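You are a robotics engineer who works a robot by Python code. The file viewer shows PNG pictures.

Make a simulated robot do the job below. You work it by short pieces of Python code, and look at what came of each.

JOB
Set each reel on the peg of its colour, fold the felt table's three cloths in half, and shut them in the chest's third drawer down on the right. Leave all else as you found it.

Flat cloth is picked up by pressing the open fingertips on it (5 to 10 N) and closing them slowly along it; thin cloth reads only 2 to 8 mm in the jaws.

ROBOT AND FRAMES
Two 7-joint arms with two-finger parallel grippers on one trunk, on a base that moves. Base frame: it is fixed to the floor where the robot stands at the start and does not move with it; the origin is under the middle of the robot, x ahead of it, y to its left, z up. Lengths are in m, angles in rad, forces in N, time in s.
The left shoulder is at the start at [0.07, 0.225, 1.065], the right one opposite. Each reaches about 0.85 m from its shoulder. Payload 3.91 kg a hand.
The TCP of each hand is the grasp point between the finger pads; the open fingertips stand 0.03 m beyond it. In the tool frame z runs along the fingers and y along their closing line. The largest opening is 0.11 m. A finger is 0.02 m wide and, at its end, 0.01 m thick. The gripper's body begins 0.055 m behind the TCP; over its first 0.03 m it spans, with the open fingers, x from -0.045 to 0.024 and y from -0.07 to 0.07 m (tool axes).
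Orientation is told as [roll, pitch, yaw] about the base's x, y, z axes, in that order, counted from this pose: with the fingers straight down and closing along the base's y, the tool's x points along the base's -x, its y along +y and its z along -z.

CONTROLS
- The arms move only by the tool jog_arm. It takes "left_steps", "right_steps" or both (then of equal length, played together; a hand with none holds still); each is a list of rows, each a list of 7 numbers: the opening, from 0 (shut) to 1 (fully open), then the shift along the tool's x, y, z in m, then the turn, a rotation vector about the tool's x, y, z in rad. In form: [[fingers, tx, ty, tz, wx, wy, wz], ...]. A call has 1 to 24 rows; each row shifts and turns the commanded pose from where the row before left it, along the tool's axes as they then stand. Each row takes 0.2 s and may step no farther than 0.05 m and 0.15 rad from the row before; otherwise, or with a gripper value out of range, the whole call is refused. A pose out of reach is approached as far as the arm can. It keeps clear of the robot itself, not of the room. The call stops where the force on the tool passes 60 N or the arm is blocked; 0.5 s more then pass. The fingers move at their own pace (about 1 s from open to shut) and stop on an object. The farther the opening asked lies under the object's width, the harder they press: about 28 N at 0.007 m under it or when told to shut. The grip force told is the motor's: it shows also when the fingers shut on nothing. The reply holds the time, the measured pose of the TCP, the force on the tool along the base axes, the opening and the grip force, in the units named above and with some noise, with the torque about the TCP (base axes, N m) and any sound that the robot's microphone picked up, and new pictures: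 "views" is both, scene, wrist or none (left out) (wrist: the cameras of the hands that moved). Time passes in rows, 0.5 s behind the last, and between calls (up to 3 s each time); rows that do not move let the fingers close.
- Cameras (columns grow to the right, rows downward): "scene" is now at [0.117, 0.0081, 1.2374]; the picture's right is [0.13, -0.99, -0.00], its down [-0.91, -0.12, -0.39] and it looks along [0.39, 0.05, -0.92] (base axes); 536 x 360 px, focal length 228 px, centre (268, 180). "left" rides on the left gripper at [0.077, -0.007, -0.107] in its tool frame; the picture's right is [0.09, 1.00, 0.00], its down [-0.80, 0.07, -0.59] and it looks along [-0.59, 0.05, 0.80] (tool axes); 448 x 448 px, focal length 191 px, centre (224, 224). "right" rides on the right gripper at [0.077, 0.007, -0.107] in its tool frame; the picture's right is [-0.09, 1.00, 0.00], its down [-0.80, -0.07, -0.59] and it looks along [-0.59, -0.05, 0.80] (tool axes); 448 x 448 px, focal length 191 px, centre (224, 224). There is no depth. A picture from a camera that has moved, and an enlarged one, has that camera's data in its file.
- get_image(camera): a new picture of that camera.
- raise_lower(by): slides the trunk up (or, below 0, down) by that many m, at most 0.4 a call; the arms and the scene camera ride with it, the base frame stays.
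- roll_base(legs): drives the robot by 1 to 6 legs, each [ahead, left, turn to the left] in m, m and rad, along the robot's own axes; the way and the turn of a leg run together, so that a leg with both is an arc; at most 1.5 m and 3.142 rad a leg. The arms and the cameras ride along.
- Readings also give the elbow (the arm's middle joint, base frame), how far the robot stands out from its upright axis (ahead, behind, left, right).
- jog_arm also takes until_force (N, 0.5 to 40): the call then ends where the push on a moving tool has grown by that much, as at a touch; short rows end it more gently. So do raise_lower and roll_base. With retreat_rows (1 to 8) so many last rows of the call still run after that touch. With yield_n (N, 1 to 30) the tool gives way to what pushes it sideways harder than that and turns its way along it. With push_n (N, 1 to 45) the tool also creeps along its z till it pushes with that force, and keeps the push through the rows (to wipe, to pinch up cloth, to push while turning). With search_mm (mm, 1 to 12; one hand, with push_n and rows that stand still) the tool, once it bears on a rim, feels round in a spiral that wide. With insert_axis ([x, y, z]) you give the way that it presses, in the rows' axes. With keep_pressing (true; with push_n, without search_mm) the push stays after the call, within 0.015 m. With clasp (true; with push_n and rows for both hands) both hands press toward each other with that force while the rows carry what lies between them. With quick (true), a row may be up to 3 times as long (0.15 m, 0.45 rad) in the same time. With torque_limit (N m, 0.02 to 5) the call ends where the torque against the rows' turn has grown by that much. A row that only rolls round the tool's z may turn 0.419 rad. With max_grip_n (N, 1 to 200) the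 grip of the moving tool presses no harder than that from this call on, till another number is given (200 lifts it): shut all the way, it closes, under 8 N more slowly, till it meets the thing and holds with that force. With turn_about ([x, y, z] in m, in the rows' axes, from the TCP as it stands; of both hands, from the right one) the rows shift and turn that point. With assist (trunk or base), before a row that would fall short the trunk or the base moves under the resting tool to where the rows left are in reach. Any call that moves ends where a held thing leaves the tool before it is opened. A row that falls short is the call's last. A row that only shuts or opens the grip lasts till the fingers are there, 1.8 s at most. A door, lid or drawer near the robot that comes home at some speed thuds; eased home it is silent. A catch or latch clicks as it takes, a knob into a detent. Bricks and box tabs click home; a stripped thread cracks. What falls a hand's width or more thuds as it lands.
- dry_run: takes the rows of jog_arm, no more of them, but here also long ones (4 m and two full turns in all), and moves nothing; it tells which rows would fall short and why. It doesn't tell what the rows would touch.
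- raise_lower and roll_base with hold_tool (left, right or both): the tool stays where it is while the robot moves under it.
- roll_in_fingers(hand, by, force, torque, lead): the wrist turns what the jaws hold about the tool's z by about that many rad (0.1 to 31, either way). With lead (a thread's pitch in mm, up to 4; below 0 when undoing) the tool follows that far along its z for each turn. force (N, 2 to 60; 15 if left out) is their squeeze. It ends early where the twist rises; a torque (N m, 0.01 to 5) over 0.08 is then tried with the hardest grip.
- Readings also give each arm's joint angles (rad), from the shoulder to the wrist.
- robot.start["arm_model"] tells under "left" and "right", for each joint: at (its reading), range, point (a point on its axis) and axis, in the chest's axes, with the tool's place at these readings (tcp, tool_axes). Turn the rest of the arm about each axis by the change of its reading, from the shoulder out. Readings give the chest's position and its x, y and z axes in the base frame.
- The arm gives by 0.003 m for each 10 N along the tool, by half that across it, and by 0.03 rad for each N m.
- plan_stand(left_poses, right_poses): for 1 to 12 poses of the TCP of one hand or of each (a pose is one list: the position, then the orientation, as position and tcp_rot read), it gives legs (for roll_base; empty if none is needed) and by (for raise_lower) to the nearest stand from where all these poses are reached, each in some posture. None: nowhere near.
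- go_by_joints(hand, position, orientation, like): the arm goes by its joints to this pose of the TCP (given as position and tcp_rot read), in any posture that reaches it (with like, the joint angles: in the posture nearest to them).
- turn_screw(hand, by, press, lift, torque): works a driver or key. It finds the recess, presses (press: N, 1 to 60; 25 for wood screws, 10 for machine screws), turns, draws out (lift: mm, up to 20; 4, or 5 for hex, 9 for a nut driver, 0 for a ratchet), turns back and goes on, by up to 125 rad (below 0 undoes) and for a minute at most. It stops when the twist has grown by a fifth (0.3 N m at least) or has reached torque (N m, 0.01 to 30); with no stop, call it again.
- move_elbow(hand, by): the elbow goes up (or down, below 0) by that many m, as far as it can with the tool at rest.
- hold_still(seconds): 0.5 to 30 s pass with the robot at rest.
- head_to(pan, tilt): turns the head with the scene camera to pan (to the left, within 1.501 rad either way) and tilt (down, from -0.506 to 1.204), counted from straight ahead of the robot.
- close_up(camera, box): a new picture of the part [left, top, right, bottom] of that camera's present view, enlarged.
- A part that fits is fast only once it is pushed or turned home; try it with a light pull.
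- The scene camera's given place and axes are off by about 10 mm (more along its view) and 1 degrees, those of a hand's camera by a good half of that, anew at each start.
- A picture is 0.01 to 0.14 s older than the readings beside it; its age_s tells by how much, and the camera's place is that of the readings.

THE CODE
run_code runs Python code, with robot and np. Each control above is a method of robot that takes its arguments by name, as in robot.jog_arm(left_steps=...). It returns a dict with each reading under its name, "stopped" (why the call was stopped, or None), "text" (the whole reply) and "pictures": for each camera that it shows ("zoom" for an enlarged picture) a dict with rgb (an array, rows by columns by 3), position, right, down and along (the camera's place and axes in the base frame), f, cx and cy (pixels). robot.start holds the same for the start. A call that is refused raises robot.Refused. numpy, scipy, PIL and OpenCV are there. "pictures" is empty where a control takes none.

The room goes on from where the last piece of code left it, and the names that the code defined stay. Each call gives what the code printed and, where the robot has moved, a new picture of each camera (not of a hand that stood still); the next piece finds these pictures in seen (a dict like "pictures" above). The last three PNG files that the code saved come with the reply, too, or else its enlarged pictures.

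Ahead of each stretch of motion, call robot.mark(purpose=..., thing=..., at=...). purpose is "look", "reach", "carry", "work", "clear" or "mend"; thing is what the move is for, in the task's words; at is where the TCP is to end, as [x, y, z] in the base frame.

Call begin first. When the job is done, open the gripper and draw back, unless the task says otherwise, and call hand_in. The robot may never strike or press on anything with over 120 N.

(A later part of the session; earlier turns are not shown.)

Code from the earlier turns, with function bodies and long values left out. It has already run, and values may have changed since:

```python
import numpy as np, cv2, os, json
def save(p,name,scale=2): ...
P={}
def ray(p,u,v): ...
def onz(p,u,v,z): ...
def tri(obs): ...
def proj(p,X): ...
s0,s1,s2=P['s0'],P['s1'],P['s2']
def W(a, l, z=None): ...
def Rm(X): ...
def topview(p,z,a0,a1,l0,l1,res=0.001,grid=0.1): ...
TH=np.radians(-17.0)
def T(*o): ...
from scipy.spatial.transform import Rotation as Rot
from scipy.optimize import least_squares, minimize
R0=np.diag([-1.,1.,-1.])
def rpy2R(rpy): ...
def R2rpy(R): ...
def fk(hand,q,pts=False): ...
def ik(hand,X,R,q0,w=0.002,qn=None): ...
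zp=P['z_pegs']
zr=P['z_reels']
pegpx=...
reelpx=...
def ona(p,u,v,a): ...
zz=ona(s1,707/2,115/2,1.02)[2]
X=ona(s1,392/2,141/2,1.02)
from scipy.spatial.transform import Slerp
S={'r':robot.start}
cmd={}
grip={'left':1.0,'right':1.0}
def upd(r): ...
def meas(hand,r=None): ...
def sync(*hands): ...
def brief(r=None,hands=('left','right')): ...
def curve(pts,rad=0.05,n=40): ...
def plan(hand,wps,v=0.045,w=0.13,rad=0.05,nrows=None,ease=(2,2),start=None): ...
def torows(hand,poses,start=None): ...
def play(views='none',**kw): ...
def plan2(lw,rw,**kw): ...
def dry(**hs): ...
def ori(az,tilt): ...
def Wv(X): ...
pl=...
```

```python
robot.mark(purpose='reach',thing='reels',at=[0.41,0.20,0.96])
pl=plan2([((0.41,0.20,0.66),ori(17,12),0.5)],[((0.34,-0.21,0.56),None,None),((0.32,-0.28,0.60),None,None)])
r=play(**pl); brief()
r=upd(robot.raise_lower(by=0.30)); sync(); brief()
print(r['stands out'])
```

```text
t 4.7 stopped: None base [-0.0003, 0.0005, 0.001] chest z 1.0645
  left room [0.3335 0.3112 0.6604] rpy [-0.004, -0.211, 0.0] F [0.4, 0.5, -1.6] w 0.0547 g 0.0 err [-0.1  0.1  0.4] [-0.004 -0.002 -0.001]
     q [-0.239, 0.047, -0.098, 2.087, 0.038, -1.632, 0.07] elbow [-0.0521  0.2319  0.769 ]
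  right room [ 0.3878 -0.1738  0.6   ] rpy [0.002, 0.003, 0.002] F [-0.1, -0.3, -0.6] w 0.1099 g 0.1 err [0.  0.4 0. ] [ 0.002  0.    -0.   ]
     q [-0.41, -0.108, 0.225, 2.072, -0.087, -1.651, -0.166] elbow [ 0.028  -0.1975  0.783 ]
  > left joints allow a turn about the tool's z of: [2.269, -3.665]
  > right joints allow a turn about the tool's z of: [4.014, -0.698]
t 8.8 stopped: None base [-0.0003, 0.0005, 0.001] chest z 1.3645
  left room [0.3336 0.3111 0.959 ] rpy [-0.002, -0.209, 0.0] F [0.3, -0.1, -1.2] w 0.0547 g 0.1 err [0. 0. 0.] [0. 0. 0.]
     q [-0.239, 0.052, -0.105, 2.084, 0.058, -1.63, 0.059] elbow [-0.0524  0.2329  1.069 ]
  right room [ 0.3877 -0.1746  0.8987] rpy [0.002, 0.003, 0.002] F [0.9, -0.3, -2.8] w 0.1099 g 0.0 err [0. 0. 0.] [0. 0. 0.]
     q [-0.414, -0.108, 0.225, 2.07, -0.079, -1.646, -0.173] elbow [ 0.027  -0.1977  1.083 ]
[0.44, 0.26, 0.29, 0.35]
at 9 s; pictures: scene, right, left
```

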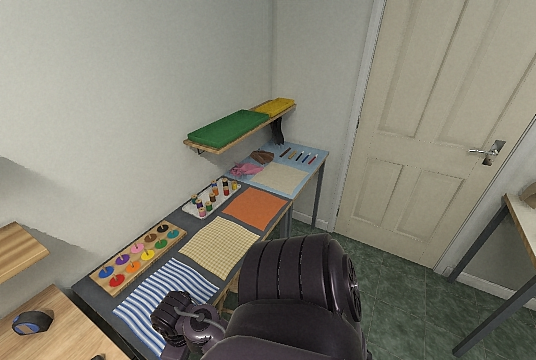

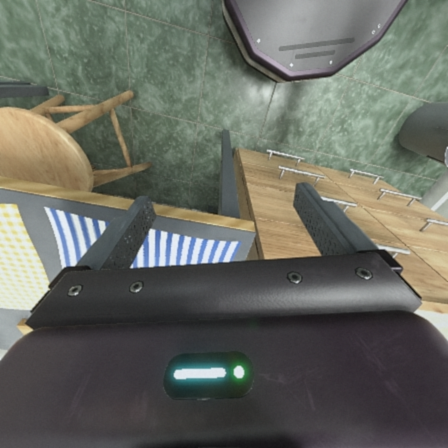

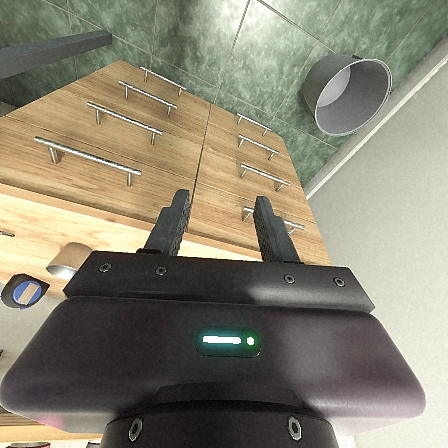

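```python
P['s3']=seen['scene'];P['r1']=seen['right'];P['l1']=seen['left']
P['z_pegs3']=robot.close_up(camera='scene',box=[80,210,200,300])['pictures']['zoom']
P['z_reels3']=robot.close_up(camera='scene',box=[170,168,260,228])['pictures']['zoom']
P['z_chest_l']=robot.close_up(camera='left',box=[20,40,220,240])['pictures']['zoom']
P['z_chest_r']=robot.close_up(camera='right',box=[200,110,400,310])['pictures']['zoom']
def base(): 
    x,y,h=S['r']['robot x, y, heading']; return np.r_[Rm([x,y]),np.degrees(h-TH)]
def leg(frm,to):
    """room poses (a,l,deg) -> arc leg"""
    h=np.radians(frm[2]); dh=np.radians(to[2]-frm[2]); d=np.array(to[:2])-np.array(frm[:2])
    c,s=np.cos(h+dh/2),np.sin(h+dh/2); k=1 if abs(dh)<1e-6 else (dh/2)/np.sin(dh/2)
    return [float(k*(c*d[0]+s*d[1])),float(k*(-s*d[0]+c*d[1])),float(dh)]
robot.mark(purpose='reach',thing='reels',at=list(W(0.42,-0.55,0.96)))
lg=leg(base(),(0.0,-0.66,-15)); print(base(),lg)
r=upd(robot.roll_base(legs=[lg])); sync(); brief(); print(base())
r=upd(robot.head_to(pan=0.25,tilt=0.75)); P['s4']=r['pictures']['scene']; save(P['s4'],'a.png')
```

```text
[-0.0004  0.0004 17.0573] [-0.011572901000969929, -0.6689836589738423, -0.5595053606381855]
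t 12.9 stopped: None base [-0.1899, -0.6323, -0.554] chest z 1.3644
  left room [ 0.4488 -0.5718  0.9598] rpy [0.0, -0.208, -0.557] F [0.0, -1.7, -0.7] w 0.0547 g 0.1 err [0. 0. 0.] [0. 0. 0.]
     q [-0.236, 0.059, -0.11, 2.086, 0.058, -1.637, 0.066] elbow [ 0.0815 -0.4341  1.069 ]
  right room [ 0.2385 -1.0127  0.9006] rpy [0.0, 0.004, -0.555] F [-0.3, -2.7, -0.1] w 0.1099 g 0.1 err [0. 0. 0.] [0. 0. 0.]
     q [-0.412, -0.108, 0.223, 2.073, -0.079, -1.651, -0.171] elbow [-0.0809 -0.8435  1.083 ]
[  0.0033  -0.6602 -14.7419]
at 15 s; pictures: scene, right, left, a.png
```

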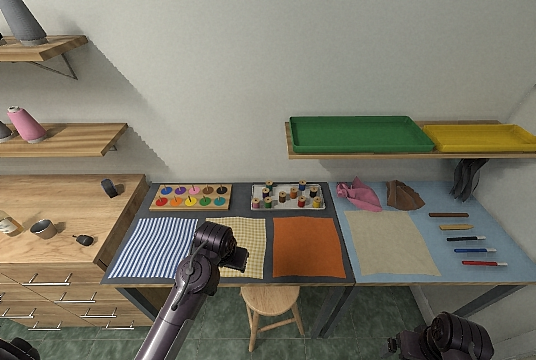

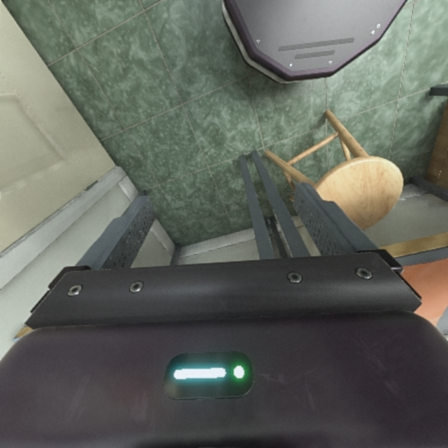

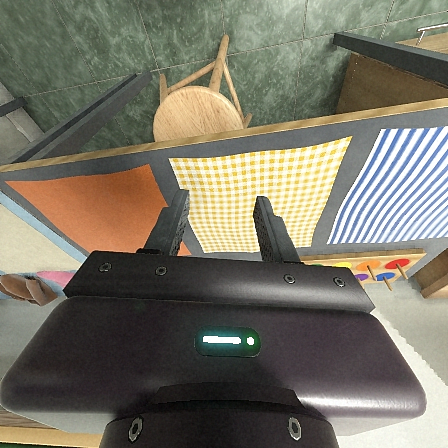

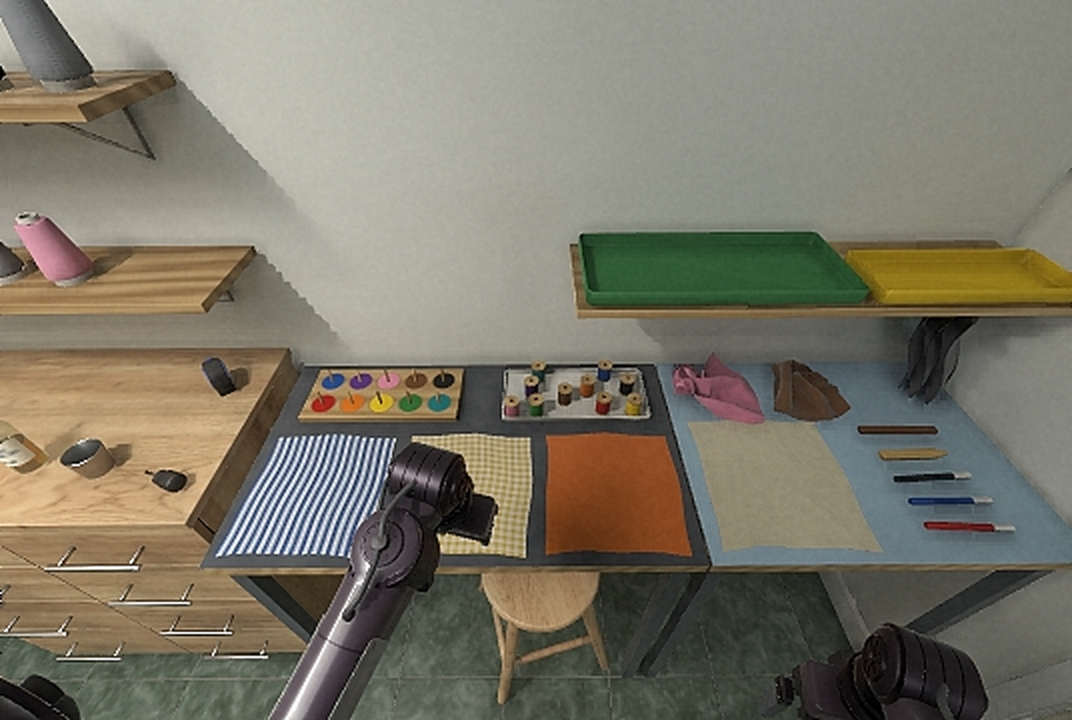

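```python
P['r2']=seen['right'];P['l2']=seen['left']
def zoom(cam,box): return robot.close_up(camera=cam,box=[float(b) for b in box])['pictures']['zoom']
P['z_pegs4']=zoom('scene',[146,166,236,226]); P['z_reels4']=zoom('scene',[244,164,334,224]); P['z_stool4']=zoom('scene',[210,265,350,359])
save(P['z_pegs4'],'a.png');save(P['z_reels4'],'b.png');save(P['z_stool4'],'c.png',1.5)
```

```text
at 15 s; pictures: a.png, b.png, c.png
```

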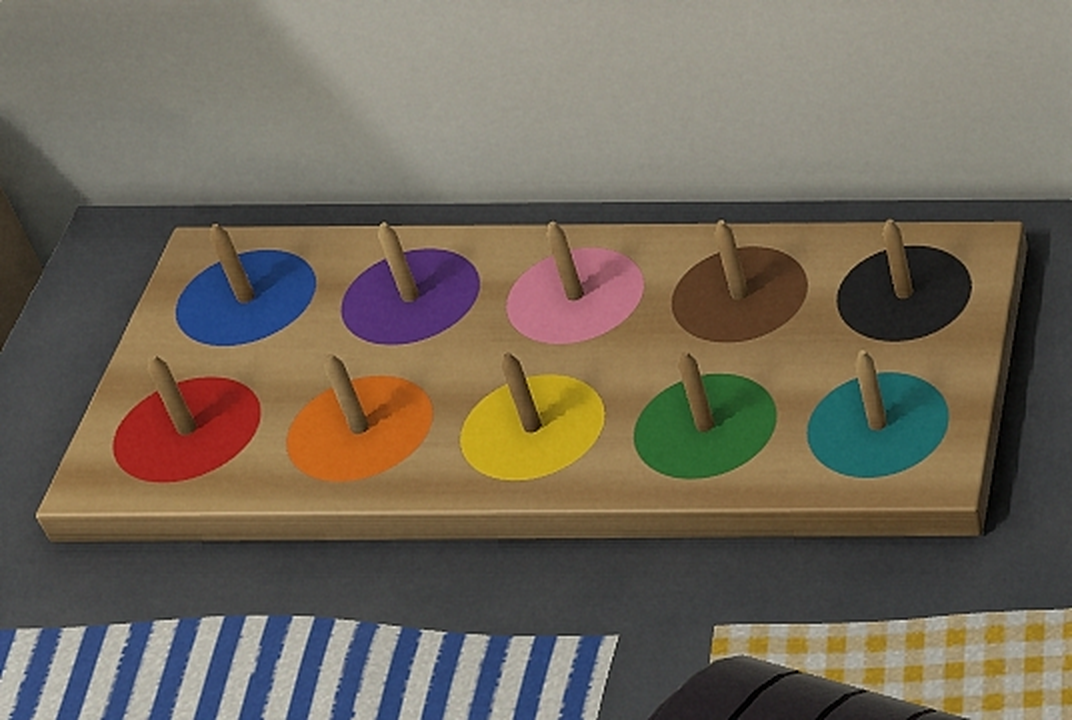

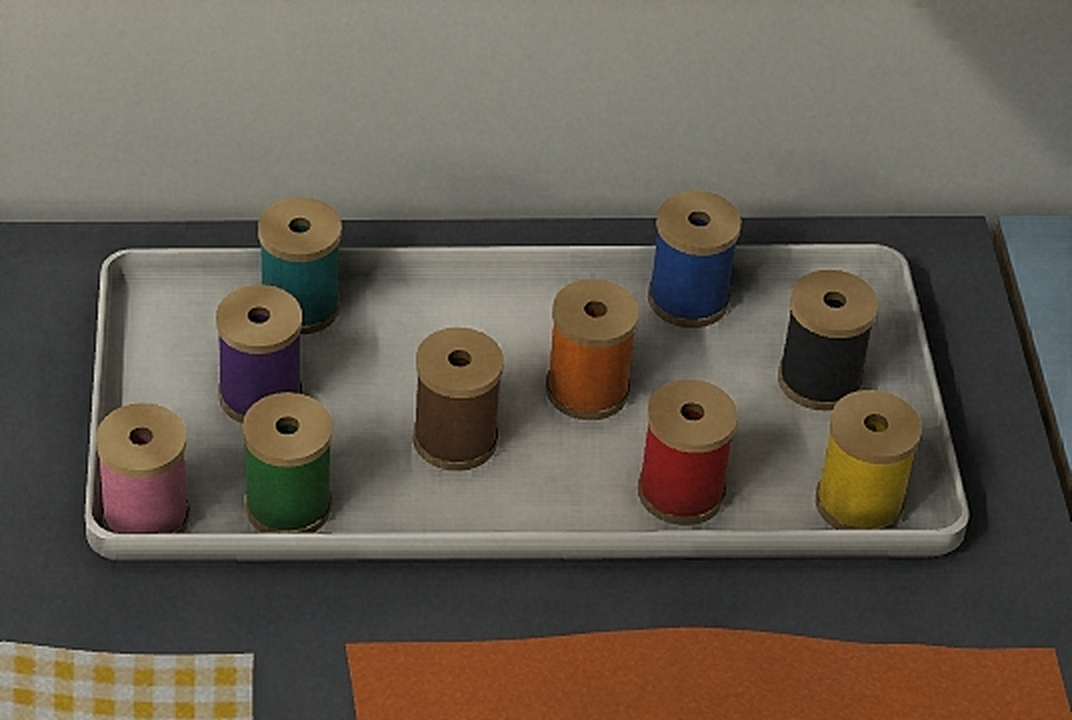

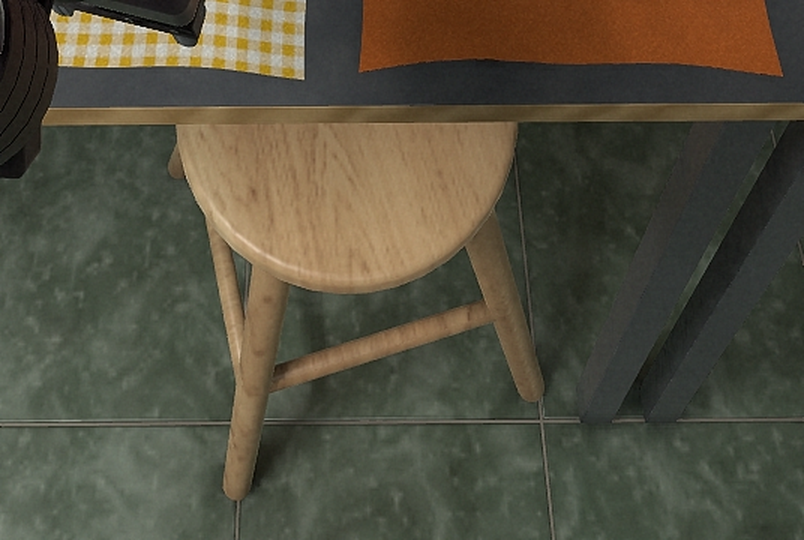

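```python
COL=list(pegpx.keys())
pegpx4=dict(blue=(246,297),purple=(411,296),pink=(575,295),brown=(740,294),black=(904,293),red=(187,429),orange=(360,428),yellow=(533,427),green=(705,425),teal=(878,424))
tippx4=dict(blue=(216,225),purple=(384,224),pink=(553,223),brown=(722,221),black=(891,220),red=(157,357),orange=(333,356),yellow=(510,354),green=(687,353),teal=(864,352))
reelpx4=dict(teal=(299,225),purple=(259,315),pink=(141,436),green=(288,426),brown=(459,358),orange=(595,309),blue=(699,218),black=(834,299),red=(692,412),yellow=(876,423))
peg_i={k:tri([(zp,*pegpx[k]),(P['z_pegs4'],pegpx4[k][0]/2,pegpx4[k][1]/2)])[0] for k in COL}
reel_i={k:tri([(zr,*reelpx[k]),(P['z_reels4'],reelpx4[k][0]/2,reelpx4[k][1]/2)])[0] for k in COL}
for k in COL: print(k,Rm(peg_i[k]),Rm(reel_i[k]))
from scipy.ndimage import map_coordinates, gaussian_filter
def fit_circle(p,X,r,nr=72,span=0.25,minspan=2.5,iters=2,angles=None,show=None):
    """edge points of a level circle of radius r near X; returns pixel of its centre, radius at that height, rms px, edge pts"""
    img=gaussian_filter(p['rgb'].astype(float),(0.7,0.7,0)); X=np.array(X,float)
    for it in range(iters):
        pts=[]; c=proj(p,X)
        for t in (np.linspace(0,2*np.pi,nr,endpoint=False) if angles is None else angles):
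            e=proj(p,X+r*np.array([np.cos(t),np.sin(t),0])); e2=proj(p,X+r*np.array([np.cos(t+.01),np.sin(t+.01),0]))
            n=np.array([(e2-e)[1],-(e2-e)[0]]); n/=np.linalg.norm(n)
            L=max(minspan,np.linalg.norm(e-c)*span/(1+it)); ss=np.arange(-L,L+.01,0.25); q=e+ss[:,None]*n
            if q.min()<1 or q[:,0].max()>img.shape[1]-1 or q[:,1].max()>img.shape[0]-1: continue
            v=np.stack([map_coordinates(img[...,j],[q[:,1]-.5,q[:,0]-.5],order=1) for j in range(3)],-1)
            g=gaussian_filter(np.linalg.norm(np.gradient(v,axis=0),axis=1),1.5); j=int(np.argmax(g))
            if 0<j<len(g)-1 and g[j]>0.7: pts.append(q[j])
        if len(pts)<12: return None
        pts=np.array(pts); Q=np.array([onz(p,u,v,X[2])[:2] for u,v in pts]); sc=np.linalg.norm(X-p['position'])/p['f']
        s=least_squares(lambda x:(np.linalg.norm(Q-x[:2],axis=1)-x[2])/sc,[X[0],X[1],r],loss='cauchy',f_scale=0.5,x_scale=1e-3)
        X=np.array([s.x[0],s.x[1],X[2]]); r=s.x[2]
    return proj(p,X),r,np.median(np.abs(s.fun)),pts
OBS=[]  # (picname, pointname, u, v)
def mosaic(ims,nc):
    h=max(i.shape[0] for i in ims);w=max(i.shape[1] for i in ims); nr=int(np.ceil(len(ims)/nc)); M=np.zeros((nr*h,nc*w,3),np.uint8)
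    for i,im in enumerate(ims): M[(i//nc)*h:(i//nc)*h+im.shape[0],(i%nc)*w:(i%nc)*w+im.shape[1]]=im
    return M
ims=[]
for names,ini,pre,r in ((['z_pegs','z_pegs2','z_pegs3','z_pegs4'],peg_i,'peg_',0.029),(['z_reels','z_reels2','z_reels3','z_reels4'],reel_i,'reel_',0.0175)):
    for nm in names:
        im=P[nm]['rgb'].copy()
        for k in COL:
            u,v=proj(P[nm],ini[k]); cv2.drawMarker(im,(int(u),int(v)),(255,255,255),cv2.MARKER_CROSS,5,1)
        ims.append(im)
save(mosaic(ims[:4],2),'a.png',1); save(mosaic(ims[4:],2),'b.png',1)
```

```text
blue [ 0.8845 -0.2146  0.8158] [ 0.901  -0.8423  0.8489]
purple [ 0.8846 -0.2783  0.8153] [ 0.8508 -0.6728  0.8477]
pink [ 0.8843 -0.342   0.8155] [ 0.7917 -0.6305  0.8481]
brown [ 0.8844 -0.4058  0.8157] [ 0.8281 -0.7456  0.8488]
black [ 0.8827 -0.4699  0.8169] [ 0.8551 -0.8873  0.8498]
red [ 0.8175 -0.2135  0.8146] [ 0.8001 -0.8277  0.8489]
orange [ 0.8169 -0.2777  0.8154] [ 0.8522 -0.7977  0.8489]
yellow [ 0.8163 -0.3419  0.8153] [ 0.7937 -0.8923  0.8502]
green [ 0.816  -0.4055  0.8163] [ 0.7957 -0.6828  0.8485]
teal [ 0.8154 -0.4696  0.8165] [ 0.8987 -0.6881  0.8487]
at 15 s; pictures: a.png, b.png
```

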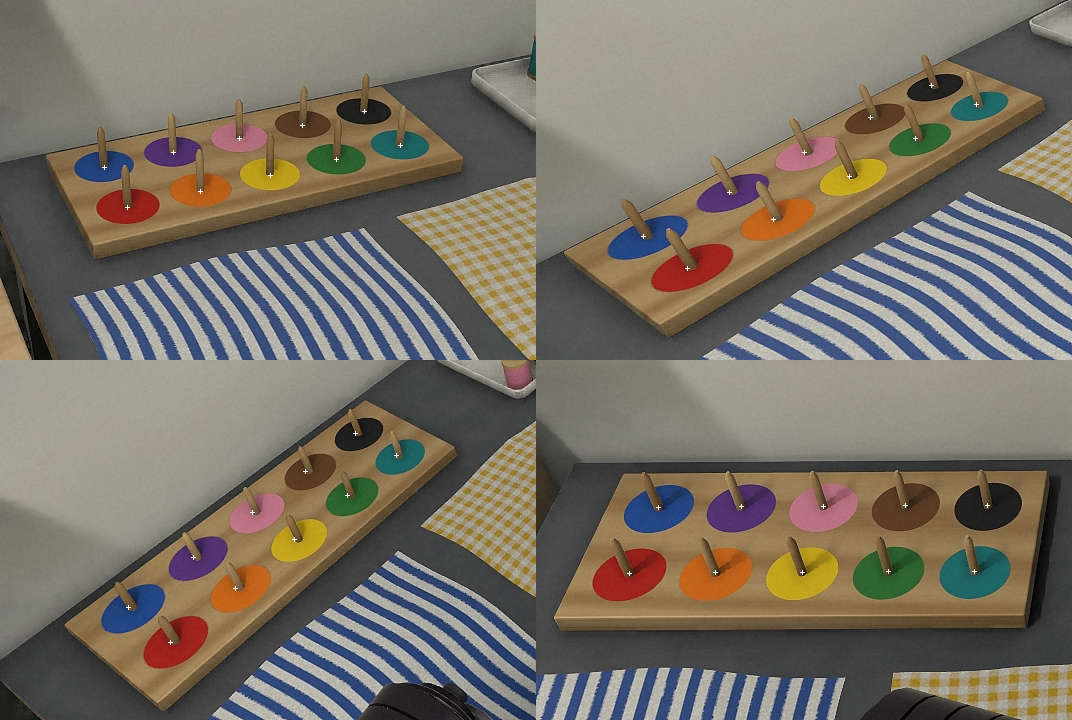

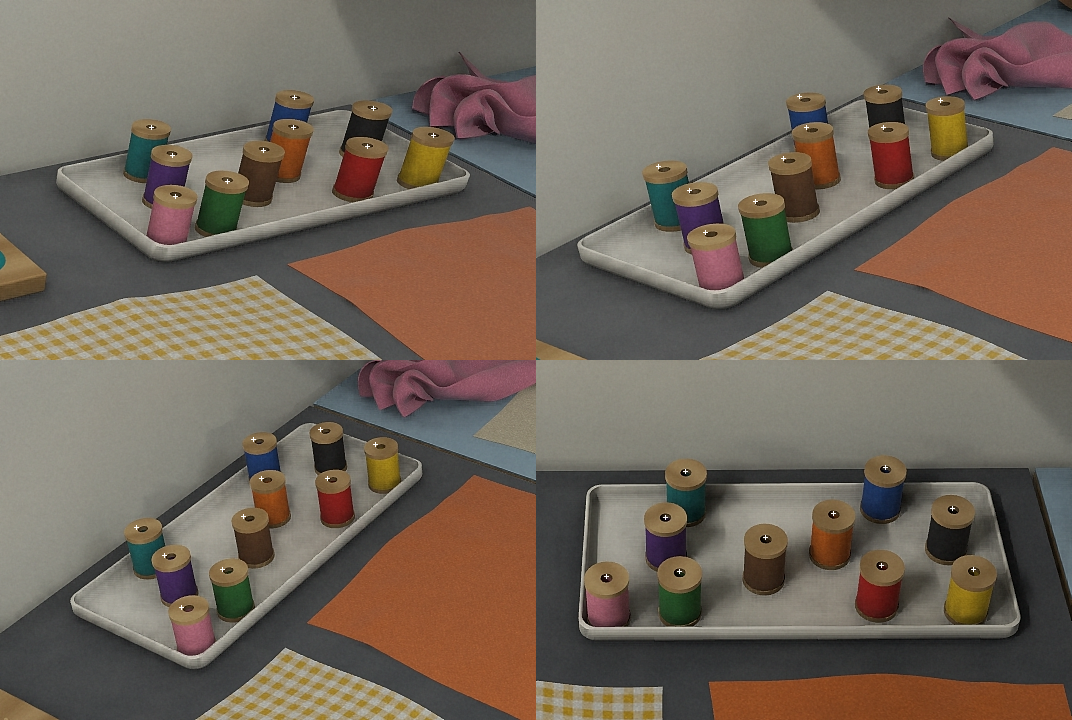

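```python
def hole(p,u,v,R=9):
    g=gaussian_filter(p['rgb'].astype(float)[...,:2].mean(-1),0.6)
    for it in range(3):
        x0,y0=int(u)-R,int(v)-int(R*0.7); sub=g[y0:int(v)+int(R*0.7)+1,x0:int(u)+R+1]
        hi=np.percentile(sub,70); lo=sub.min(); m=(sub<lo+0.6*(hi-lo)).astype(np.uint8)
        n,lab,st,ce=cv2.connectedComponentsWithStats(m,connectivity=4)
        j=1+np.argmin([np.hypot(*(ce[i]-[u-x0,v-y0]))+(50 if st[i,4]<12 else 0) for i in range(1,n)])
        u,v=ce[j][0]+x0+.5,ce[j][1]+y0+.5
    return u,v
OBS=[]
offp=dict(z_pegs=(0,0),z_pegs2=(4,1),z_pegs3=(4,0),z_pegs4=(0,0)); offr=dict(z_reels=(0,0),z_reels2=(6,1),z_reels3=(6,2),z_reels4=(0,0))
for nm,o in offp.items():
    for k in COL:
        u,v=proj(P[nm],peg_i[k])+o; f=fit_circle(P[nm],onz(P[nm],u,v,0.815),0.026)
        OBS.append((nm,'peg_'+k,*f[0]))
        if k=='red': print(nm,f[1],f[2])
for nm,o in offr.items():
    for k in COL:
        u,v=proj(P[nm],reel_i[k])+o; OBS.append((nm,'reel_'+k,*hole(P[nm],u,v)))
CAM={}  # picture name -> camera
def camof(nm):
    return CAM.get(nm,'scene')
CAL={c:np.zeros(6) for c in ('scene','left','right')}
def corr(p,c):
    c=CAL[c] if isinstance(c,str) else c
    M=np.array([p['right'],p['down'],p['along']]).T; U,_,Vt=np.linalg.svd(M); M=U@Vt
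    M2=M@Rot.from_rotvec(c[3:]).as_matrix(); q=dict(p)
    q.update(position=np.array(p['position'])+M@c[:3],right=M2[:,0],down=M2[:,1],along=M2[:,2]); return q
def bundle(OBS,cams=('scene',),sig=1.0,level=(),verbose=True,pose_sig=(0.0005,0.0008)):
    names=sorted({o[1] for o in OBS}); pics=sorted({o[0] for o in OBS})
    X0={}
    for n in names:
        ob=[(corr(P[o[0]],camof(o[0])),o[2],o[3]) for o in OBS if o[1]==n]
        if len(ob)>1: X0[n]=tri(ob)[0]
    names=list(X0); OB=[o for o in OBS if o[1] in X0]
    nC=6*len(cams); nP=6*len(pics); ni={n:i for i,n in enumerate(names)}
    byp={pn:[o for o in OB if o[0]==pn] for pn in pics}
    def f(x,full=False):
        C=dict(CAL); C.update({c:x[6*i:6*i+6] for i,c in enumerate(cams)}); X=x[nC+nP:].reshape(-1,3); out=[]; rr={}
        for j,pn in enumerate(pics):
            if not byp[pn]: continue
            p=corr(P[pn],C[camof(pn)]+x[nC+6*j:nC+6*j+6]); Q=X[[ni[o[1]] for o in byp[pn]]]-p['position']; z=Q@p['along']
            e=np.c_[p['cx']+p['f']*(Q@p['right'])/z,p['cy']+p['f']*(Q@p['down'])/z]-np.array([o[2:4] for o in byp[pn]])
            rr[pn]=e; out.append((e/np.array([[o[4] if len(o)>4 else sig] for o in byp[pn]])).ravel())
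        if full: return rr
        for i,c in enumerate(cams): out.append(x[6*i:6*i+6]/(np.r_[[0.008]*3,[0.015]*3] if c=='scene' else np.r_[[0.005]*3,[0.009]*3]))
        out.append((x[nC:nC+nP].reshape(-1,6)/np.r_[[pose_sig[0]]*3,[pose_sig[1]]*3]).ravel())
        for pre in level:
            z=np.array([X[ni[n],2] for n in names if n.startswith(pre)])
            if len(z)>1: out.append((z-z.mean())/0.0003)
        return np.concatenate(out)
    x0=np.r_[np.concatenate([CAL[c] for c in cams]),np.zeros(nP),np.concatenate([X0[n] for n in names])]
    s=least_squares(f,x0,loss='soft_l1',f_scale=2.0,x_scale=1e-3)
    for i,c in enumerate(cams): CAL[c]=s.x[6*i:6*i+6].copy()
    cov=np.linalg.pinv(s.jac.T@s.jac); sd=np.sqrt(np.diag(cov))
    if verbose:
        for i,c in enumerate(cams): print(c,CAL[c],'sd',sd[6*i:6*i+6])
        for j,pn in enumerate(pics):
            e=f(s.x,True).get(pn)
            if e is not None: print(' ',pn,len(e),'rms',np.round(np.sqrt((e**2).mean()),2),'max',np.round(np.abs(e).max(),1),'dpose',np.round(s.x[nC+6*j:nC+6*j+6]*1000,1))
    X=s.x[nC+nP:].reshape(-1,3)
    return {n:X[i] for i,n in enumerate(names)},{n:sd[nC+nP+3*i:nC+nP+3*i+3] for i,n in enumerate(names)}
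M,SD=bundle(OBS,level=('peg_','reel_'),sig=0.5)
for k in COL: print(k,Rm(M['peg_'+k]),Rm(M['reel_'+k]),SD['reel_'+k])
```

```text
z_pegs 0.025870852364028828 0.11894680695985947
z_pegs2 0.025692848216744998 0.107058754549118
z_pegs3 0.025755610312720868 0.08522749212981867
z_pegs4 0.0258261543580245 0.11424974904909606
scene [ 0.0003  0.0034 -0.005   0.002  -0.0009  0.0052] sd [0.0018 0.0068 0.005  0.0013 0.0021 0.0017]
  z_pegs 10 rms 0.02 max 0.1 dpose [ 0. -0. -0.  0.  0.  0.]
  z_pegs2 10 rms 0.02 max 0.1 dpose [-0.  0. -0. -0. -0. -0.]
  z_pegs3 10 rms 0.02 max 0.1 dpose [-0. -0. -0.  0. -0.  0.]
  z_pegs4 10 rms 0.02 max 0.0 dpose [ 0.   0.   0.  -0.   0.  -0.1]
  z_reels 10 rms 0.08 max 0.2 dpose [ 0.   0.   0.   0.   0.1 -0. ]
  z_reels2 10 rms 0.07 max 0.1 dpose [ 0.   0.   0.   0.  -0.1 -0.1]
  z_reels3 10 rms 0.1 max 0.2 dpose [-0.  -0.  -0.  -0.  -0.1  0.1]
  z_reels4 10 rms 0.06 max 0.1 dpose [-0.  -0.  -0.   0.  -0.   0.1]
blue [ 0.8827 -0.213   0.8176] [ 0.8956 -0.8419  0.8492] [0.0023 0.0022 0.0085]
purple [ 0.8822 -0.277   0.8176] [ 0.8467 -0.6718  0.8492] [0.0019 0.002  0.0085]
pink [ 0.8816 -0.3409  0.8176] [ 0.7872 -0.6296  0.8493] [0.0018 0.0019 0.0085]
brown [ 0.8811 -0.4049  0.8176] [ 0.8233 -0.7451  0.8493] [0.002  0.002  0.0085]
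black [ 0.8806 -0.4689  0.8176] [ 0.851  -0.8871  0.8492] [0.0024 0.0022 0.0085]
red [ 0.8146 -0.2124  0.8176] [ 0.7955 -0.827   0.8493] [0.0022 0.002  0.0085]
orange [ 0.8141 -0.2764  0.8176] [ 0.8476 -0.7973  0.8493] [0.0022 0.0021 0.0085]
yellow [ 0.8135 -0.3404  0.8176] [ 0.7889 -0.8919  0.8493] [0.0023 0.0021 0.0085]
green [ 0.8131 -0.4044  0.8176] [ 0.7914 -0.6816  0.8492] [0.0019 0.0019 0.0085]
teal [ 0.8125 -0.4683  0.8176] [ 0.8948 -0.6878  0.8493] [0.002  0.0021 0.0085]
at 15 s; pictures: none, as the robot has not moved
```

```python
def C(nm): return corr(P[nm],camof(nm))
def T2(*o,s=2): 
    X,e=tri([(C(n),u/s,v/s) for n,u,v in o]); return Rm(X),e
def vert(p,u,v,X):
    """height at which the ray passes the vertical through X"""
    o,d=ray(p,u,v); t=((X[:2]-o[:2])@d[:2])/(d[:2]@d[:2]); return o[2]+t*d[2]
p=C('z_pegs4')
print('peg heights',[round(vert(p,tippx4[k][0]/2,tippx4[k][1]/2,M['peg_'+k])-M['peg_'+k][2],4) for k in COL])
p=C('z_reels4')
for k in ('brown','red','black'):
    f=fit_circle(p,M['reel_'+k],0.016,angles=np.radians(np.arange(-100,100,4))+TH); h=fit_circle(p,M['reel_'+k],0.0042,span=0.4,minspan=2); print(k,'flange r',f[1],'hole r',h[1])
Xb=M['reel_brown']-W(0.0162,0,0); print('reel height',Xb[2]-vert(p,456/2,469/2,Xb))
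print('tray rim FL',T2(('z_reels4',105,530),('z_reels',2*165,2*250)),T2(('z_reels4',960,520),('z_reels',2*467,2*175)))
print('orange cloth BL',T2(('z_reels4',347,644),('z_reels',2*288,2*265),('z_reels2',2*318.5,2*269)))
print('yellow cloth BR',T2(('z_reels4',253,654),('z_reels',2*257,2*276),('z_reels2',2*291,2*291.5)))
print('board FL top',T2(('z_pegs4',37,516),('z_pegs',2*93,2*246)))
print('table FL',T2(('s4',201,567),('s1',502,507),('s0',785,301)))
print('table BL',T2(('s4',304,366),('s1',421,314)))
print('table FR',T2(('s4',709,567),('s1',949,347)))
print('chest top FR',T2(('s4',187,527),('s1',464,455),('s0',803,222)))
print('chest top BR',T2(('s4',290,349),('s1',402,292)))
print('shelf back-left',T2(('s4',570,245),('s1',707,115)))
print('shelf front-left top',T2(('s4',577,307),('s1',783,130)))
print('shelf front-left bot',T2(('s4',579,318),('s1',783,143)))
print('Lshelf',T2(('s4',253,247),('s1',392,141)),T2(('s4',203,305),('s1',415,170)))
print('bracket bottom',ona(C('s1'),726/2,165/2,0.945),ona(C('s1'),768/2,142/2,0.82))
p=C('z_stool4')
print('stool feet',Rm(onz(p,236/1.5,499/1.5,0)),Rm(onz(p,532/1.5,402/1.5,0)),'table leg',Rm(onz(p,583/1.5,421/1.5,0)))
print('seat front',Rm(onz(p,350/1.5,293/1.5,0.45)))
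```

```text
peg heights [np.float64(0.0389), np.float64(0.039), np.float64(0.0389), np.float64(0.0393), np.float64(0.0393), np.float64(0.0382), np.float64(0.0383), np.float64(0.0389), np.float64(0.0388), np.float64(0.0388)]
brown flange r 0.01604589223160307 hole r 0.004160455001131014
red flange r 0.01600189091925956 hole r 0.004183779416881788
black flange r 0.01599524614924587 hole r 0.004205744631826187
reel height 0.04269964419550776
tray rim FL (array([ 0.773 , -0.6159,  0.8128]), array([0.0013, 0.0013])) (array([ 0.7712, -0.9245,  0.8152]), array([0.0008, 0.0008]))
orange cloth BL (array([ 0.7303, -0.7018,  0.8018]), array([0.    , 0.0005, 0.0005]))
yellow cloth BR (array([ 0.7268, -0.6686,  0.8014]), array([0.0001, 0.0003, 0.0003]))
board FL top (array([ 0.7756, -0.1704,  0.8151]), array([0.0002, 0.0002]))
table FL (array([ 0.4685, -0.1116,  0.7902]), array([0.0038, 0.0041, 0.0051]))
table BL (array([ 0.9506, -0.116 ,  0.8031]), array([0.0005, 0.0005]))
table FR (array([ 0.4563, -0.9639,  0.8027]), array([0.002, 0.002]))
chest top FR (array([ 0.5199, -0.0871,  0.8461]), array([0.0043, 0.0008, 0.0035]))
chest top BR (array([ 0.9674, -0.0907,  0.8475]), array([0.0022, 0.0022]))
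shelf back-left (array([ 0.9605, -0.7529,  1.1174]), array([0.0006, 0.0006]))
shelf front-left top (array([ 0.7583, -0.7491,  1.1194]), array([0.0044, 0.0044]))
shelf front-left bot (array([ 0.7541, -0.7534,  1.0994]), array([0.0043, 0.0043]))
Lshelf (array([ 0.9632, -0.1214,  1.1197]), array([0., 0.])) (array([ 0.771 , -0.1211,  1.1194]), array([0.0012, 0.0012]))
bracket bottom [ 0.945  -0.8204  1.0167] [ 0.82   -0.7867  1.0895]
stool feet [ 0.4158 -0.5776  0.    ] [ 0.4917 -0.8756  0.    ] table leg [ 0.4748 -0.925   0.    ]
seat front [ 0.4635 -0.688   0.45  ]
at 15 s; pictures: none, as the robot has not moved
```

```python
CAM.update({k:'left' for k in ('l0','l1','l2','z_chest_l')}); CAM.update({k:'right' for k in ('r0','r1','r2','z_chest_r')})
P['z_wrist4']=zoom('scene',[175,210,275,290])
P['z_fing2']=zoom('left',[134,140,314,320]); CAM['z_fing2']='left'
save(P['z_wrist4'],'a.png',1.5); save(P['z_fing2'],'b.png',2)
robot.mark(purpose='reach',thing='reels',at=list(W(0.605,-0.78,0.96)))
lg=leg(base(),(0.145,-0.75,-30)); print(base(),lg)
r=upd(robot.roll_base(legs=[lg])); sync(); brief(); print(base())
```

```text
[  0.0032  -0.6603 -14.7419] [0.1657524387403865, -0.029048421247263676, -0.26630474843733487]
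t 17.2 stopped: None base [-0.0865, -0.7647, -0.823] chest z 1.3644
  left room [ 0.5988 -0.7844  0.9601] rpy [0.002, -0.208, -0.824] F [0.7, -0.6, -0.4] w 0.0547 g 0.1 err [0. 0. 0.] [0. 0. 0.]
     q [-0.236, 0.058, -0.11, 2.086, 0.058, -1.637, 0.065] elbow [ 0.281 -0.553  1.069]
  right room [ 0.2794 -1.1541  0.9002] rpy [0.002, 0.005, -0.822] F [0.5, -2.0, -0.9] w 0.1099 g 0.0 err [0. 0. 0.] [0. 0. 0.]
     q [-0.414, -0.108, 0.223, 2.075, -0.079, -1.651, -0.171] elbow [ 0.0165 -0.9057  1.083 ]
[  0.1409  -0.7566 -30.1544]
at 17 s; pictures: scene, right, left, a.png, b.png
```

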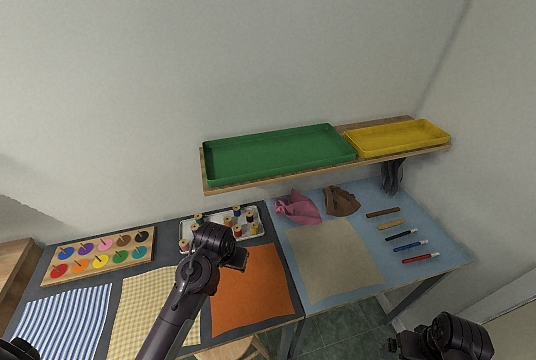

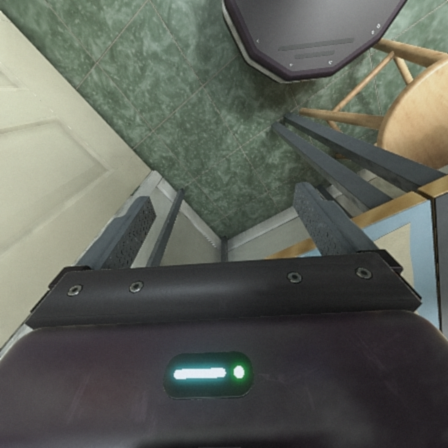

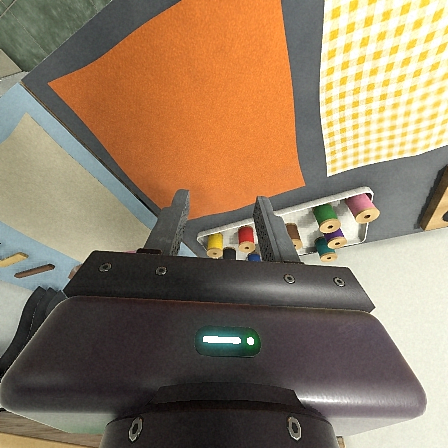

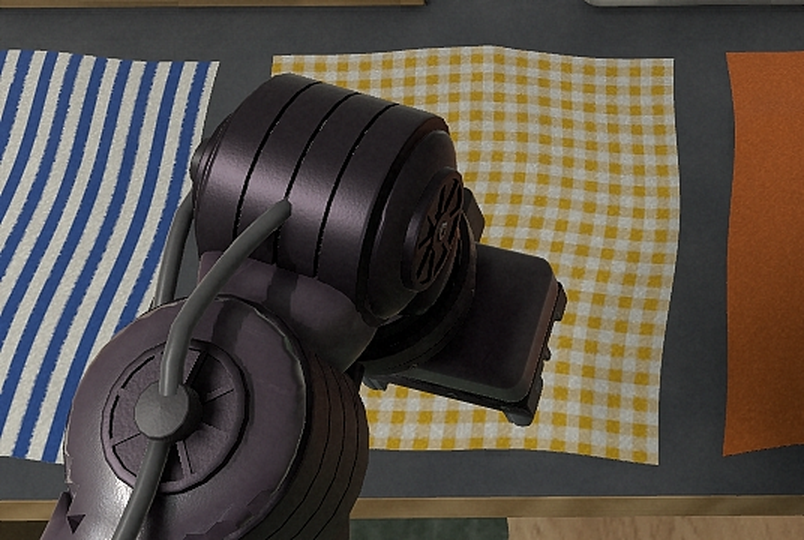

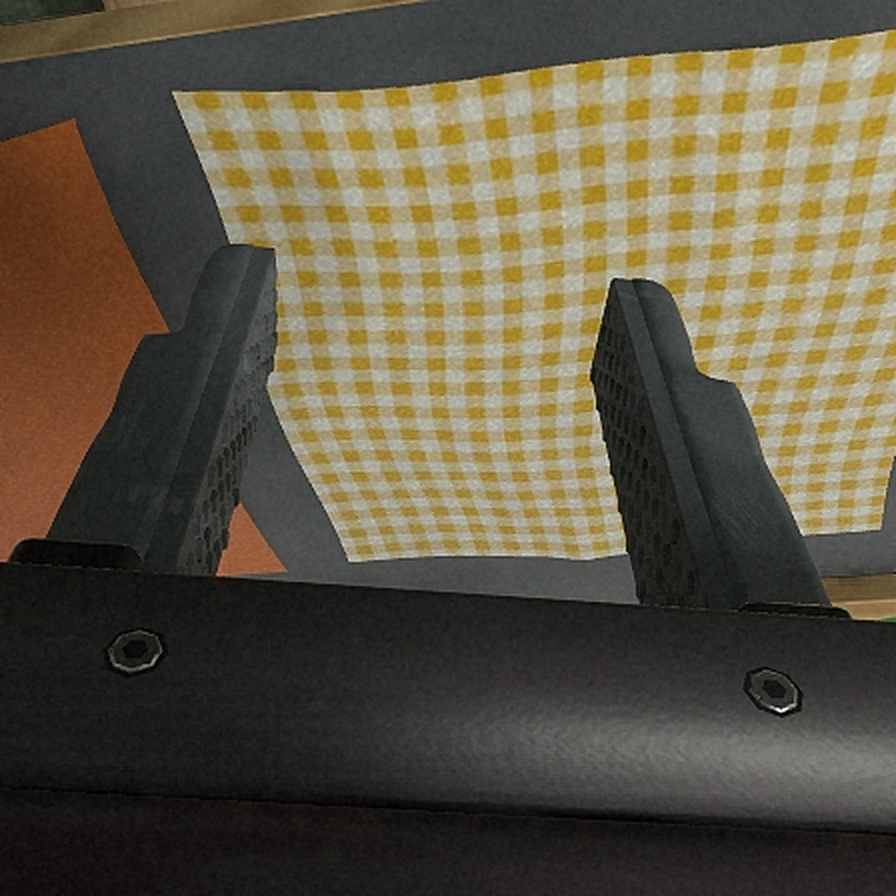

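```python
TOOL={}
def snap(nm,cam,box=None):
    if box is None:
        r=robot.get_image(camera=cam); P[nm]=r['pictures'][cam]
    else:
        r=robot.close_up(camera=cam,box=[float(b) for b in box]); P[nm]=r['pictures']['zoom']
    CAM[nm]=cam
    return r
r=snap('l3','left'); print(r.keys(), r['text'])
r=snap('z_l3','left',[285,175,395,285]); print(r.keys())
r=snap('z_l3b','left',[185,200,275,290])
def mount(p,pose):
    X,R=pose; Mx=np.array([p['right'],p['down'],p['along']]).T
    return R.T@(np.array(p['position'])-X),R.T@Mx
print(mount(P['l3'],meas('left'))); print(mount(robot.start['pictures']['left'],meas('left',robot.start)))
print(P['l3']['position'],P['z_l3']['position'],P['z_l3b']['position'],P['l3']['along'],P['z_l3']['along'],P['z_l3b']['along'])
ims=[]
for nm in ('z_l3','z_l3b'):
    im=P[nm]['rgb'].copy()
    for k in COL:
        u,v=proj(C(nm),M['reel_'+k]); cv2.drawMarker(im,(int(u),int(v)),(255,255,255),cv2.MARKER_CROSS,9,1)
    ims.append(im)
save(mosaic(ims,2),'a.png',1.2)
```

```text
dict_keys(['stopped', 'text', 'taken', 'pictures']) taken
dict_keys(['stopped', 'text', '4.07 times; it has an f, cx and cy of its own', 'pictures'])
(array([ 0.0775, -0.0075, -0.1062]), array([[ 0.0873, -0.8012, -0.5922],
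       [ 0.9962,  0.0708,  0.051 ],
       [ 0.0011, -0.5943,  0.8042]]))
(array([ 0.078 , -0.0072, -0.1063]), array([[ 0.0871, -0.8018, -0.5912],
       [ 0.9962,  0.0704,  0.0513],
       [ 0.0005, -0.5935,  0.8049]]))
[ 0.2712 -0.8587  1.048 ] [ 0.2712 -0.8587  1.048 ] [ 0.2712 -0.8587  1.048 ] [ 0.545  -0.5114 -0.6645] [ 0.545  -0.5114 -0.6645] [ 0.545  -0.5114 -0.6645]
at 17 s; pictures: a.png
```

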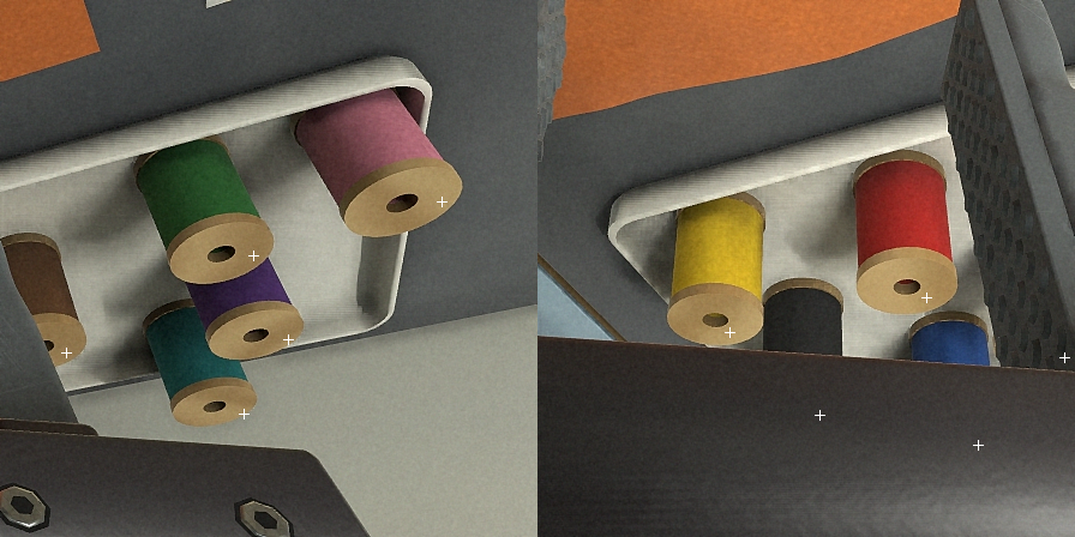

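```python
def add_reels(nm,guess=None,keys=None,sig=0.7,z=None,r=0.016):
    p=C(nm); z=z or M['reel_red'][2]; out={}
    for k in (keys or guess):
        X=onz(p,*guess[k],z) if guess else M['reel_'+k]
        az=np.arctan2(*(X-p['position'])[[1,0]])
        h=fit_circle(p,X,0.0042,span=0.45,minspan=3,iters=3)
        if h is None: continue
        f=fit_circle(p,onz(p,*h[0],z),r,span=0.12,angles=az+np.radians(np.arange(-95,95,3)))
        print(nm,k,h[0],np.round(h[1:3],5),None if f is None else (f[0],np.round(f[1:3],5)))
        OBS.append((nm,'reel_'+k,*h[0],sig)); out[k]=h
    return out
OBS=[o[:4]+(0.3,) for o in OBS]
add_reels('z_l3',dict(pink=(402/1.2,203/1.2),green=(221/1.2,254/1.2),purple=(256/1.2,335/1.2),teal=(214/1.2,407/1.2)))
add_reels('z_l3b',dict(yellow=(715/1.2-448,320/1.2),red=(907/1.2-448,287/1.2)))
# cloth corners
OBS+=[('z_fing2','cY_FR',172.5/2,91/2,1.),('z_fing2','cY_BR',347/2,562/2,1.),('z_fing2','cO_FL',75/2,118/2,1.),('z_fing2','cO_BL',287/2,573/2,1.),
      ('z_wrist4','cY_FR',658/1.5,465/1.5,1.),('z_wrist4','cY_BR',674.5/1.5,58/1.5,1.),('z_wrist4','cO_FL',724/1.5,457/1.5,1.),('z_wrist4','cO_BL',725/1.5,52/1.5,1.),
      ('z_reels','cO_BL',288,265,1.),('z_reels','cY_BR',257,276,1.),('z_l3','cO_BL',100/1.2,51/1.2,1.5),('z_l3','cY_BR',206/1.2,9/1.2,1.5)]
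M,SD=bundle(OBS,cams=('scene','left'),level=('peg_','reel_'))
for k in COL: print(k,Rm(M['peg_'+k]),Rm(M['reel_'+k]),SD['reel_'+k])
for k in M:
    if k[0]=='c': print(k,Rm(M[k]))
```

```text
z_l3 pink [335.1313 169.6528] [0.0041 0.0085] (array([335.255 , 169.4771]), array([0.0154, 0.0671]))
z_l3 green [184.4276 212.0315] [0.0041 0.0302] (array([184.457 , 211.9513]), array([0.0154, 0.0684]))
z_l3 purple [213.244  279.9709] [0.0041 0.0126] (array([213.2437, 279.8898]), array([0.0153, 0.1892]))
z_l3 teal [178.8562 339.3774] [0.0041 0.0162] (array([178.7393, 339.2746]), array([0.0153, 0.0787]))
z_l3b yellow [148.2704 267.083 ] [0.0041 0.0736] (array([148.2124, 266.9438]), array([0.0154, 0.0854]))
z_l3b red [307.9089 239.5326] [0.0041 0.0086] (array([308.007 , 239.1517]), array([0.0154, 0.0904]))
scene [ 0.0007  0.0061 -0.0025  0.0019 -0.0009  0.0052] sd [0.0012 0.0039 0.003  0.0009 0.0014 0.0013]
left [ 0.0008 -0.0029 -0.0068 -0.0065  0.0094 -0.0071] sd [0.0021 0.0037 0.0031 0.0041 0.0041 0.0032]
  z_fing2 4 rms 0.32 max 0.6 dpose [ 0.1 -0.  -0.   0.   0.1  0. ]
  z_l3 6 rms 0.33 max 0.9 dpose [-0.1 -0.1 -0.   0.  -0.  -0. ]
  z_l3b 2 rms 0.07 max 0.1 dpose [ 0.   0.1 -0.  -0.1  0.  -0. ]
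  z_pegs 10 rms 0.03 max 0.1 dpose [ 0.1  0.  -0.   0.   0.1  0.1]
  z_pegs2 10 rms 0.02 max 0.1 dpose [-0.   0.  -0.  -0.  -0.1 -0. ]
  z_pegs3 10 rms 0.02 max 0.1 dpose [-0.  -0.   0.   0.  -0.1  0. ]
  z_pegs4 10 rms 0.01 max 0.0 dpose [ 0.   0.   0.   0.   0.1 -0.1]
  z_reels 12 rms 0.2 max 0.7 dpose [ 0.1  0.   0.1  0.   0.2 -0.1]
  z_reels2 10 rms 0.06 max 0.1 dpose [-0.   0.   0.   0.  -0.2 -0.2]
  z_reels3 10 rms 0.09 max 0.2 dpose [-0.  -0.  -0.1 -0.1 -0.2  0.2]
  z_reels4 10 rms 0.05 max 0.1 dpose [ 0.  -0.1 -0.   0.1  0.   0.1]
  z_wrist4 4 rms 0.27 max 0.5 dpose [ 0.   0.1  0.  -0.2  0.1 -0. ]
blue [ 0.8825 -0.2135  0.8139] [ 0.8956 -0.8424  0.8455] [0.0016 0.0016 0.0048]
purple [ 0.882  -0.2775  0.8139] [ 0.8468 -0.6723  0.8455] [0.0013 0.0014 0.0048]
pink [ 0.8814 -0.3414  0.8139] [ 0.7872 -0.63    0.8456] [0.0012 0.0013 0.0048]
brown [ 0.8809 -0.4054  0.8139] [ 0.8233 -0.7456  0.8456] [0.0014 0.0014 0.0048]
black [ 0.8804 -0.4694  0.8139] [ 0.8511 -0.8877  0.8454] [0.0016 0.0016 0.0048]
red [ 0.8144 -0.2129  0.8139] [ 0.7956 -0.8275  0.8455] [0.0015 0.0014 0.0048]
orange [ 0.8139 -0.2769  0.8139] [ 0.8476 -0.7978  0.8455] [0.0015 0.0015 0.0048]
yellow [ 0.8133 -0.3409  0.8139] [ 0.7889 -0.8924  0.8455] [0.0016 0.0015 0.0048]
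green [ 0.8129 -0.4049  0.8139] [ 0.7914 -0.6821  0.8455] [0.0013 0.0013 0.0048]
teal [ 0.8124 -0.4688  0.8139] [ 0.8948 -0.6883  0.8455] [0.0014 0.0015 0.0048]
cO_BL [ 0.7299 -0.7015  0.7986]
cO_FL [ 0.4792 -0.6934  0.7951]
cY_BR [ 0.7265 -0.6693  0.7981]
cY_FR [ 0.4747 -0.6602  0.7966]
at 17 s; pictures: none, as the robot has not moved
```

```python
MNT={}
def nominal(hand):
    sg=1 if hand=='left' else -1
    Mx=Rot.from_euler('z',np.radians(-5*sg)).as_matrix()
    t=np.radians(36.4); B=np.array([[0,-np.cos(t),-np.sin(t)],[1,0,0],[0,-np.sin(t),np.cos(t)]])
    return Mx@np.array([0.0778,0,-0.1063]),Mx@B
MNT={h:nominal(h) for h in ('left','right')}
print(MNT['left'],MNT['right'],mount(robot.start['pictures']['right'],meas('right',robot.start)))
def toolcam(p,hand,c=None):
    q=dict(p); q.update(position=MNT[hand][0],right=MNT[hand][1][:,0],down=MNT[hand][1][:,1],along=MNT[hand][1][:,2]); return corr(q,hand if c is None else c)
def toolpose(p,hand):
    Mx=np.array([p['right'],p['down'],p['along']]).T; U,_,Vt=np.linalg.svd(Mx); Mx=U@Vt
    R=Mx@MNT[hand][1].T; return np.array(p['position'])-R@MNT[hand][0],R
tc=toolcam(P['z_fing2'],'left')
for sy in (-1,1):
    for sx in (1,-1): print(sy,sx,2*proj(tc,[0.01*sx,sy*0.0547/2,0.03]))
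def onplane(p,u,v,ax,val):
    o,d=ray(p,u,v); return o+d*(val-o[ax])/d[ax]
for u,v in [(275,250),(228,245),(205,270),(183,330),(146,336),(118,385),(50,538),(611,279),(660,282),(694,373),(737,385),(755,445),(823,604),(693,604),(178,572)]:
    print((u,v),onplane(tc,u/2,v/2,0,0.01))
tc0=toolcam(P['l0'],'left')
for sy in (-1,1): print(2*proj(tc0,[0.01,sy*0.11/2,0.03]))
```

```text
(array([ 0.0775, -0.0068, -0.1063]), array([[ 0.0872, -0.8018, -0.5912],
       [ 0.9962,  0.0702,  0.0517],
       [ 0.    , -0.5934,  0.8049]])) (array([ 0.0775,  0.0068, -0.1063]), array([[-0.0872, -0.8018, -0.5912],
       [ 0.9962, -0.0702, -0.0517],
       [ 0.    , -0.5934,  0.8049]])) (array([ 0.0778,  0.0067, -0.107 ]), array([[-0.0897, -0.8014, -0.5914],
       [ 0.9959, -0.0721, -0.0534],
       [ 0.0002, -0.5937,  0.8046]]))
-1 1 [273.7949 255.9235]
-1 -1 [275.0429 358.1945]
1 1 [603.7654 284.5687]
1 -1 [581.8966 382.8129]
(275, 250) [ 0.01   -0.0275  0.0321]
(228, 245) [ 0.01   -0.0352  0.0324]
(205, 270) [ 0.01   -0.0371  0.0234]
(183, 330) [ 0.01   -0.0367  0.0055]
(146, 336) [ 0.01   -0.0413  0.0031]
(118, 385) [ 0.01   -0.0418 -0.0089]
(50, 538) [ 0.01   -0.0412 -0.0372]
(611, 279) [0.01   0.0289 0.0322]
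(660, 282) [0.01   0.0374 0.0327]
(694, 373) [0.01   0.0374 0.0051]
(737, 385) [0.01   0.0432 0.0028]
(755, 445) [ 0.01    0.0421 -0.0113]
(823, 604) [ 0.01    0.0422 -0.0393]
(693, 604) [ 0.01    0.0274 -0.0405]
(178, 572) [ 0.01   -0.0271 -0.0408]
[308.751  376.7772]
[575.5001 399.934 ]
at 17 s; pictures: none, as the robot has not moved
```

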